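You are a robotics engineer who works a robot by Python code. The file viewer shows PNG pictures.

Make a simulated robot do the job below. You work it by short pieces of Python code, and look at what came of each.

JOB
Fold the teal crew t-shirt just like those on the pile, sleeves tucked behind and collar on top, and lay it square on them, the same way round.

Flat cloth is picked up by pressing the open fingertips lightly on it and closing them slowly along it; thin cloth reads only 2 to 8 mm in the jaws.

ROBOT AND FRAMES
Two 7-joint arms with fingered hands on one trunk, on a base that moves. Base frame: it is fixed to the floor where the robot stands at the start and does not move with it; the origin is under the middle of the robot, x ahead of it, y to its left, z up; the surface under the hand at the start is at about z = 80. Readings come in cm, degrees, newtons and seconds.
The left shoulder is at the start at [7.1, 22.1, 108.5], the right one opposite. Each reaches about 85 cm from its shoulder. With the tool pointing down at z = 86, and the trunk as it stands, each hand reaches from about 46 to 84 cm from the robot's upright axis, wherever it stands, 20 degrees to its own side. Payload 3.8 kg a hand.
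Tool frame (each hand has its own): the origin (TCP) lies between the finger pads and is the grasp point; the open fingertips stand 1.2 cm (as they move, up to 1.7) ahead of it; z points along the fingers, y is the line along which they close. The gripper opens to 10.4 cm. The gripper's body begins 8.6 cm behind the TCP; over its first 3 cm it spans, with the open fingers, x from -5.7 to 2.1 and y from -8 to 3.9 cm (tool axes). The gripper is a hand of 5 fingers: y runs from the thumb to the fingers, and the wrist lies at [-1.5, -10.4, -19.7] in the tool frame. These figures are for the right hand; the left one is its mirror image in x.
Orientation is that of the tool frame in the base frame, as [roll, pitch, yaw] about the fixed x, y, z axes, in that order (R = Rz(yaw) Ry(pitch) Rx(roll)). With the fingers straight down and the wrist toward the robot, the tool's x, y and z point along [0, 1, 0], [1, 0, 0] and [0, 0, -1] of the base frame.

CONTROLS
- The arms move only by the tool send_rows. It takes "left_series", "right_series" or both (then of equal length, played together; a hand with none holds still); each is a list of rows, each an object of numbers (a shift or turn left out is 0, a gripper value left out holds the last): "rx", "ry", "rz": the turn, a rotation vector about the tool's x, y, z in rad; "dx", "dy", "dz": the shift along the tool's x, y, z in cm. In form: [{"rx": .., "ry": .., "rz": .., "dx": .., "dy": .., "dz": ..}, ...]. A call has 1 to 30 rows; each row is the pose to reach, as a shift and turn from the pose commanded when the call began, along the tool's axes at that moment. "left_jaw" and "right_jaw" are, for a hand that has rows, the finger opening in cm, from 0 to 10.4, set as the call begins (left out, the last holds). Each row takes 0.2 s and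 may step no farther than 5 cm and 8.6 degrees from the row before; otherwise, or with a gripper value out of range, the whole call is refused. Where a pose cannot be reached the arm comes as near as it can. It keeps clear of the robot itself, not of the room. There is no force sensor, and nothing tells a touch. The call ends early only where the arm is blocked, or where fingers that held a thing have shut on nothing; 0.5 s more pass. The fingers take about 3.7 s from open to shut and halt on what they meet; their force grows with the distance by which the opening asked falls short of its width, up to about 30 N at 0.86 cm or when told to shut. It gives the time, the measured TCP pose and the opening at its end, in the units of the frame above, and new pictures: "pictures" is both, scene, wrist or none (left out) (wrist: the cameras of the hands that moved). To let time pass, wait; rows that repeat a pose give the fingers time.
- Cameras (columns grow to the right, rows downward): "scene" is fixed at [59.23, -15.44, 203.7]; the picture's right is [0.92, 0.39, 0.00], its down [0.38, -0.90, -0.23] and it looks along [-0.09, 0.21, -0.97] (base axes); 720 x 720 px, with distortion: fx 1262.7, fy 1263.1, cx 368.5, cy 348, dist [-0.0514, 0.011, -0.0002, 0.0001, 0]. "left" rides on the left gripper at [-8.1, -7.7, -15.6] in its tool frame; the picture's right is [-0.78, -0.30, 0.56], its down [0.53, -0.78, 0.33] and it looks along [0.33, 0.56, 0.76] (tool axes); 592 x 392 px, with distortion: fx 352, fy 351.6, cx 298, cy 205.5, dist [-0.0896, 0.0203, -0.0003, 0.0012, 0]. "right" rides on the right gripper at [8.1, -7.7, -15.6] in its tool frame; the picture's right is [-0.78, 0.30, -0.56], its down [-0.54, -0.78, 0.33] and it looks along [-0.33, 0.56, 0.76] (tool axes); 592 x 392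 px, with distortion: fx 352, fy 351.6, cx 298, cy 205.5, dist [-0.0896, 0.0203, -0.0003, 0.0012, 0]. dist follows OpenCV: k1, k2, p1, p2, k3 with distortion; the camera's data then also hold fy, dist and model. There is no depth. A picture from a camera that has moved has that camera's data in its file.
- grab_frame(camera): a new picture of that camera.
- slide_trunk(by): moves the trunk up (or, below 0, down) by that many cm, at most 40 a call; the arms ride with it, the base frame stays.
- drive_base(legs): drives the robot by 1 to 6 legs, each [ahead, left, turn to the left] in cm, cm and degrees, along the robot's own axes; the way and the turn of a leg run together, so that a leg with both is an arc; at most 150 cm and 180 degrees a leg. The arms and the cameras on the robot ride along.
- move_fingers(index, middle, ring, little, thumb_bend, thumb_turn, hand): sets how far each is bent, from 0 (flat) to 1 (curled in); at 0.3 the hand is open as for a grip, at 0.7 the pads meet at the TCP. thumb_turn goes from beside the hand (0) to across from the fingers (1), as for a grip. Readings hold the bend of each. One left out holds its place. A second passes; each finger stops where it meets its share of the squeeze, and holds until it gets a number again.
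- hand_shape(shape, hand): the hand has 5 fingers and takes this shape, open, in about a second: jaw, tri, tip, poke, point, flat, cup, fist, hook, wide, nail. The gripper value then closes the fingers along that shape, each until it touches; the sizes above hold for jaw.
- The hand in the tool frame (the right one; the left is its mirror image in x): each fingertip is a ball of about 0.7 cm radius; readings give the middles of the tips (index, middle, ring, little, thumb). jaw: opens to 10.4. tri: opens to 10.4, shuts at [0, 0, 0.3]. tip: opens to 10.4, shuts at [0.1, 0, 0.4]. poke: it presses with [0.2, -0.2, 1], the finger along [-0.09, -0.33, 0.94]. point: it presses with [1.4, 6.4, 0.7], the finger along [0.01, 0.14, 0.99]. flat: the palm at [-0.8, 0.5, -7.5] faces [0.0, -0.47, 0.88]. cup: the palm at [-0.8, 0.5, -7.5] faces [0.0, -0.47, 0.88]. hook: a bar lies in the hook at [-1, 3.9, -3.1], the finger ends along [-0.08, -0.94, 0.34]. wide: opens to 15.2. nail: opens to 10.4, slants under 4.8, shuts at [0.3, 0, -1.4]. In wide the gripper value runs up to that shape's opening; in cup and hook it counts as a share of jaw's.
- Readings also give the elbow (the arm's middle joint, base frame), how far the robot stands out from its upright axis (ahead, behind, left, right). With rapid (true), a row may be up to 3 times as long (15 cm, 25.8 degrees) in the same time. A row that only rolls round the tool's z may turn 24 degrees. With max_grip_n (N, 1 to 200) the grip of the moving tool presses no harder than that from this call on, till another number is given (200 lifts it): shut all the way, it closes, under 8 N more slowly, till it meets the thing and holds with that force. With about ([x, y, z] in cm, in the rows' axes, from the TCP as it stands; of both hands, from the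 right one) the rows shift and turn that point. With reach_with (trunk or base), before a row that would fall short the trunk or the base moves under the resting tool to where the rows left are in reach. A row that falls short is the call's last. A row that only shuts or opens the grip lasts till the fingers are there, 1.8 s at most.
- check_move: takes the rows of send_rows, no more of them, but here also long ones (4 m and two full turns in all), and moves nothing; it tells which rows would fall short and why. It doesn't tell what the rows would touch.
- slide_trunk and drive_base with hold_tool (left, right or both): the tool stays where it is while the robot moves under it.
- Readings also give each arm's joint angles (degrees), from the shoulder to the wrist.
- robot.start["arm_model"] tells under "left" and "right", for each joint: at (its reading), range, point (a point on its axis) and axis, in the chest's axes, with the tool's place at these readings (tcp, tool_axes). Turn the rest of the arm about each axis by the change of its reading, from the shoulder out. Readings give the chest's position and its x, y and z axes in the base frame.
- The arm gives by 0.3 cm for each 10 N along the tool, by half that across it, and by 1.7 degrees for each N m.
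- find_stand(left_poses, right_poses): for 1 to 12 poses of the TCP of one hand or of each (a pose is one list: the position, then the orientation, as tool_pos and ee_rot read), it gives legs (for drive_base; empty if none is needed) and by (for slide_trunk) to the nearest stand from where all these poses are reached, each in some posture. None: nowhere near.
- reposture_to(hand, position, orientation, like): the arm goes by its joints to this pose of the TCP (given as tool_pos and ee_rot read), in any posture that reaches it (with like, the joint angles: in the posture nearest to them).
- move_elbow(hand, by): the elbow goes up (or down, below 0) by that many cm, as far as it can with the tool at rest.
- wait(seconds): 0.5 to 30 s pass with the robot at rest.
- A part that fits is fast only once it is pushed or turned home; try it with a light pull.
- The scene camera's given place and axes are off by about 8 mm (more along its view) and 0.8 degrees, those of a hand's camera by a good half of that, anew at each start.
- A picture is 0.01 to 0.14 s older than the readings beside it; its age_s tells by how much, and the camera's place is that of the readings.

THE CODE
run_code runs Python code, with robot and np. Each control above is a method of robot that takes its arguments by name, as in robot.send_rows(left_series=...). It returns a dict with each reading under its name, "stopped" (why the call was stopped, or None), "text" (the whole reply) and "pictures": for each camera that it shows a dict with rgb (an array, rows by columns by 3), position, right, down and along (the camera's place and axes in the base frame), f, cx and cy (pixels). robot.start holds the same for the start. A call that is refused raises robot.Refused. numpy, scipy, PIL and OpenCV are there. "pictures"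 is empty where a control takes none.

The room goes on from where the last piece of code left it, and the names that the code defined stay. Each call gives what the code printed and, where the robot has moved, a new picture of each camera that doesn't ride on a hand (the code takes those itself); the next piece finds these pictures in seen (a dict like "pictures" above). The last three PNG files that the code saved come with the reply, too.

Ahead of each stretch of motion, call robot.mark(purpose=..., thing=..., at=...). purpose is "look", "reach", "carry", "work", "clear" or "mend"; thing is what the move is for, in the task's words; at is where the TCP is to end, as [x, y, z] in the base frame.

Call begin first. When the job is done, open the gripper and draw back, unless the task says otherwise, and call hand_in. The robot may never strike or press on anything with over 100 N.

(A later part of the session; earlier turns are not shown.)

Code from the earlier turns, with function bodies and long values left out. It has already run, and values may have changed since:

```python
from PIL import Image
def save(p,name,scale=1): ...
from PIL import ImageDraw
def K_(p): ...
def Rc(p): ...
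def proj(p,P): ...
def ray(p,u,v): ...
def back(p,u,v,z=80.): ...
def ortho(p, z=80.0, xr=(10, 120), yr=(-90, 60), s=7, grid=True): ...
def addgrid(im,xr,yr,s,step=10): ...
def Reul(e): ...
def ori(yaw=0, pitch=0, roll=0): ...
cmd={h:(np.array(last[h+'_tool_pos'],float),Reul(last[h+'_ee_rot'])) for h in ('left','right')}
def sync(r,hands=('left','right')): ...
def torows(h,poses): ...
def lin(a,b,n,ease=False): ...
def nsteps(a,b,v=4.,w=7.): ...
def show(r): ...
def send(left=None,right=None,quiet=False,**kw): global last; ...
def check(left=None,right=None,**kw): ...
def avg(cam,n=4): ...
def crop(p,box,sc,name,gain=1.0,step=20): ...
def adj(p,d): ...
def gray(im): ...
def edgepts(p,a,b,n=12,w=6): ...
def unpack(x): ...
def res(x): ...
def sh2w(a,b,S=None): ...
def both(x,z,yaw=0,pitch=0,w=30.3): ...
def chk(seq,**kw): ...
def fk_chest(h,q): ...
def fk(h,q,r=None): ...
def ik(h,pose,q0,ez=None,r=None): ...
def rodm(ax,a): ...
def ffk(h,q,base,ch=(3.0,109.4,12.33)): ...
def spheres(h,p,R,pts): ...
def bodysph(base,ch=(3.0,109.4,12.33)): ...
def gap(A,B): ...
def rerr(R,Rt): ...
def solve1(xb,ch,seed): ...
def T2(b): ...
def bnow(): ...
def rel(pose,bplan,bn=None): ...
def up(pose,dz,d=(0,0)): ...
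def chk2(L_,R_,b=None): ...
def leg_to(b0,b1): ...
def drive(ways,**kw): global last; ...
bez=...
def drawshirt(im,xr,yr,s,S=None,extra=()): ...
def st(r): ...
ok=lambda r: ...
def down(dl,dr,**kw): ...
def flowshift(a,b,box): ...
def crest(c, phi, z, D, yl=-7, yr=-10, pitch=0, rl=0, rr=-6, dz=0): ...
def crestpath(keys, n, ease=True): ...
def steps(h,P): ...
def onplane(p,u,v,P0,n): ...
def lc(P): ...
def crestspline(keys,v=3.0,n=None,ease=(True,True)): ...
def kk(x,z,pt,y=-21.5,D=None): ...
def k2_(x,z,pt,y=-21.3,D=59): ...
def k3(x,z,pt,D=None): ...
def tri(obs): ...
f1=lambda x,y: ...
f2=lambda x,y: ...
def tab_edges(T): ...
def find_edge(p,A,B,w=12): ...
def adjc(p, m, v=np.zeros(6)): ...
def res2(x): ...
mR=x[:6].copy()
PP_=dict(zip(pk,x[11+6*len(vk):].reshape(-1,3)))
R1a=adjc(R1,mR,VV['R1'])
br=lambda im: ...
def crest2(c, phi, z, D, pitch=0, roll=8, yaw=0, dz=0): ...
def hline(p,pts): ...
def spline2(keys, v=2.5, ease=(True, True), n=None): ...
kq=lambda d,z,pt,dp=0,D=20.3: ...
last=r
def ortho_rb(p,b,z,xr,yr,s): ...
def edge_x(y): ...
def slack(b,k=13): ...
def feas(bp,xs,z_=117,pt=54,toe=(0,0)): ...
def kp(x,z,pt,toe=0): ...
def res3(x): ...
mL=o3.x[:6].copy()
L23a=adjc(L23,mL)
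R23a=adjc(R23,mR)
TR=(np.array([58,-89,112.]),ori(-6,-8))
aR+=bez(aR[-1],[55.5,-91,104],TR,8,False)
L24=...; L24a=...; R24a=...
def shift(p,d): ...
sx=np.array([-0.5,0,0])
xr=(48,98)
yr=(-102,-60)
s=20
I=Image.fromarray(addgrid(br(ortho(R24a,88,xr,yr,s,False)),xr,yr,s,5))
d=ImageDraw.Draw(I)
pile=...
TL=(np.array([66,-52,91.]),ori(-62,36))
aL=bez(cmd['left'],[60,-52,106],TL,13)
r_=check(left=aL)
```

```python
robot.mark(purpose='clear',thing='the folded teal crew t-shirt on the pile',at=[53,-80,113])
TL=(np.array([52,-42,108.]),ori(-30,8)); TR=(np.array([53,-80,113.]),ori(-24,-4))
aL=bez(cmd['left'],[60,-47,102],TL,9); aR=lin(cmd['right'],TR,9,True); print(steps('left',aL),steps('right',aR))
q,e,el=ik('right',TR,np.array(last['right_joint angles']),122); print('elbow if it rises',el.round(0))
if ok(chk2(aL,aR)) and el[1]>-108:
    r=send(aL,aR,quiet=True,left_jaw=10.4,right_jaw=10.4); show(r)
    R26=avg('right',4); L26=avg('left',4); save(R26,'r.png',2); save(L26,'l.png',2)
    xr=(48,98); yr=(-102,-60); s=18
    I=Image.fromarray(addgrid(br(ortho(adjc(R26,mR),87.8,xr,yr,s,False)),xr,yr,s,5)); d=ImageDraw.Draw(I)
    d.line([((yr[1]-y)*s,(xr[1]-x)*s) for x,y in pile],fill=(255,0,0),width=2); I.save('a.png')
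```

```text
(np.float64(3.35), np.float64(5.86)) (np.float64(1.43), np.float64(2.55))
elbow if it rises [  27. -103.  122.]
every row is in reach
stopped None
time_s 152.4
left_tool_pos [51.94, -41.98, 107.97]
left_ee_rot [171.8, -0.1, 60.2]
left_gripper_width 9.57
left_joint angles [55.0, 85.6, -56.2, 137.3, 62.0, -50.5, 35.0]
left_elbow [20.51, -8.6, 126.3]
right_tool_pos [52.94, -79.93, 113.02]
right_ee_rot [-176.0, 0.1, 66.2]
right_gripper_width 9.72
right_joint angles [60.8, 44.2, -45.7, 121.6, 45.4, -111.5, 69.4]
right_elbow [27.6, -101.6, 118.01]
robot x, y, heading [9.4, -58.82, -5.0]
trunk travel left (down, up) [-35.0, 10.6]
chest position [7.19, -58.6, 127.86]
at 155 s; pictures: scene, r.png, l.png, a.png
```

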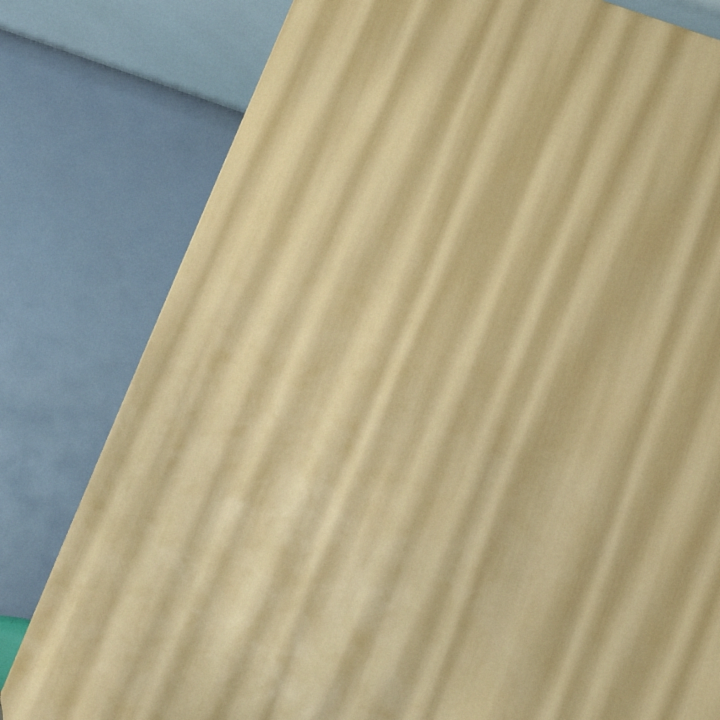

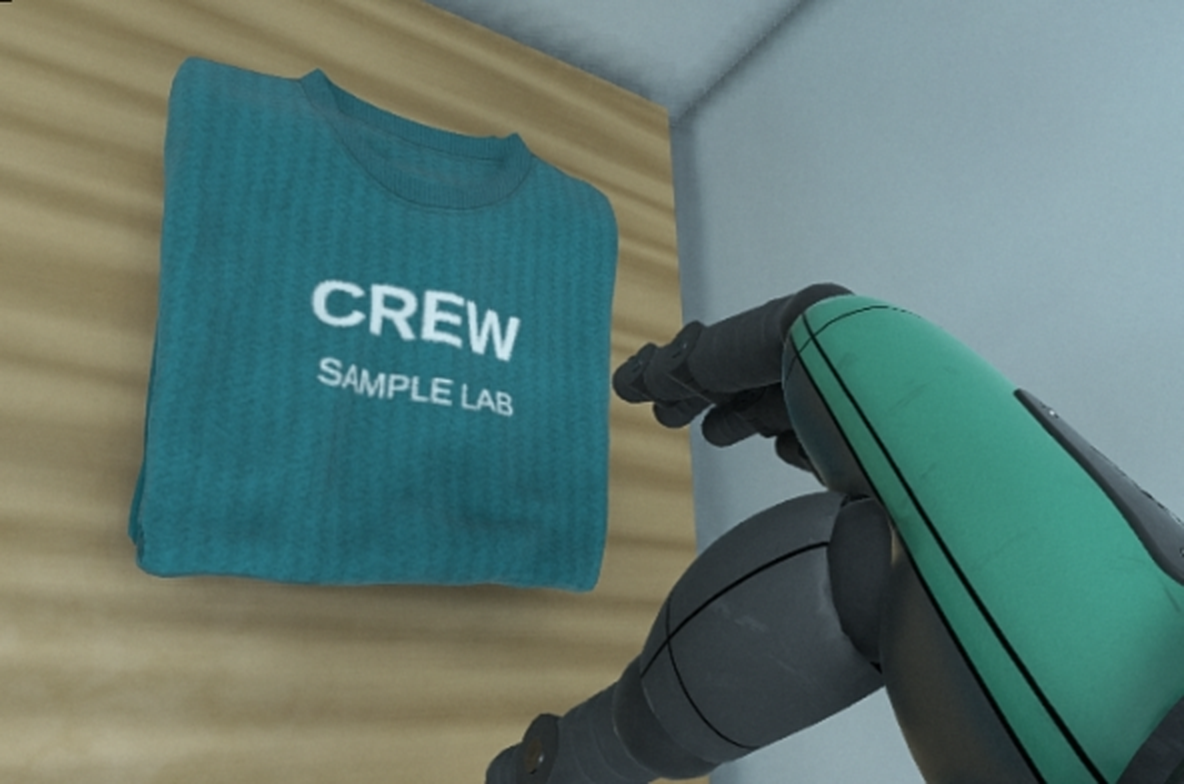

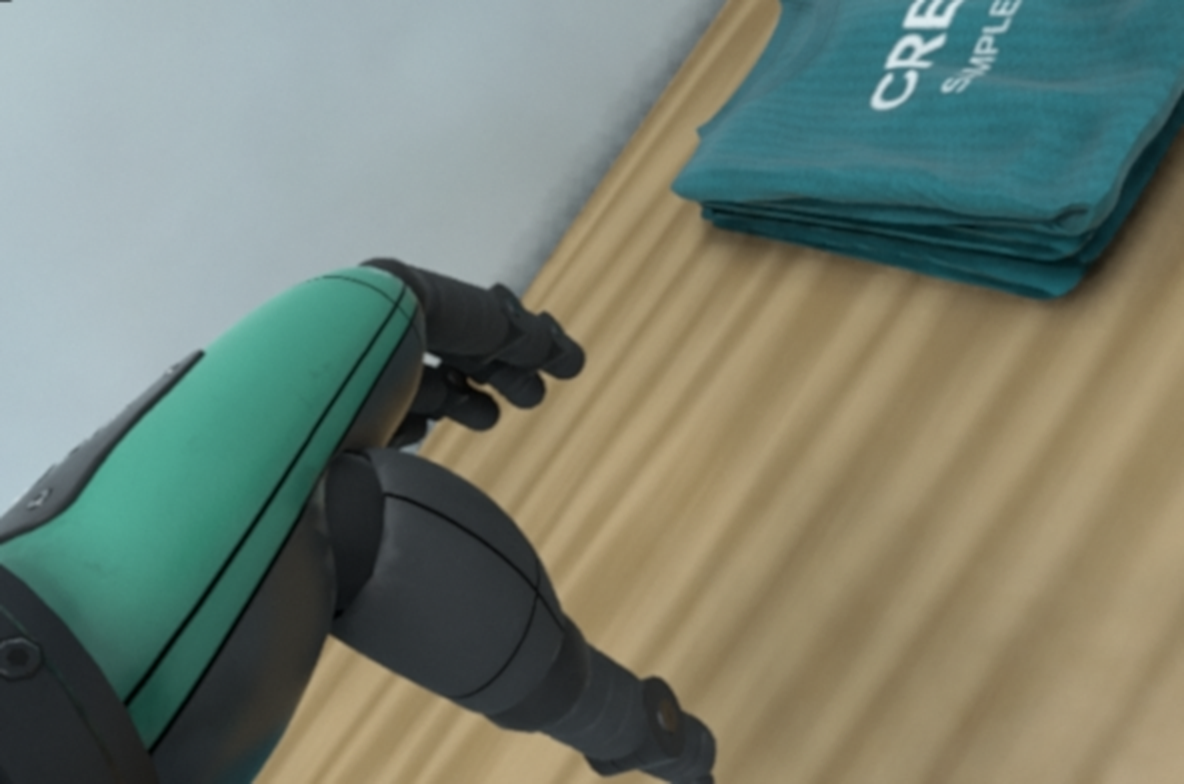

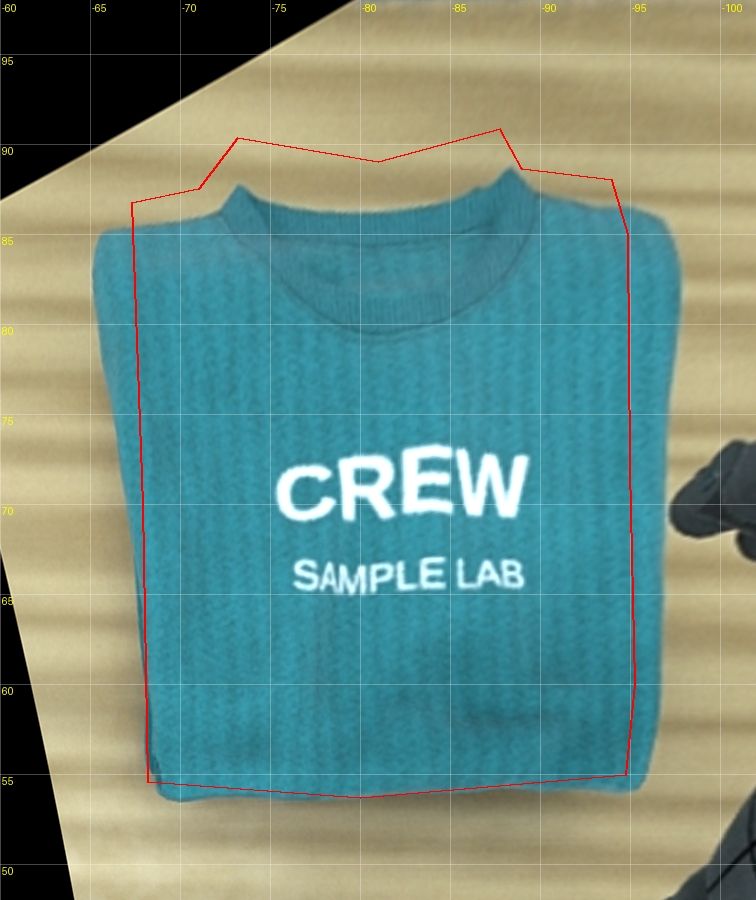

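```python
L26a=adjc(L26,mL)
print('now',back(L26a,529,148,80.5).round(1),back(L26a,358,113,80.6).round(1),'before',back(R1a,*f1(325,1145),80.9).round(1),PP_['bot'].round(1))
```

```text
now [ 56.1 -67.8  80.5] [ 85.4 -66.9  80.6] before [ 55.9 -67.7  80.9] [ 86.2 -67.4  80.9]
at 155 s; pictures: none, as the robot has not moved
```

Request:
hand_in()

```text
Handed in.
```

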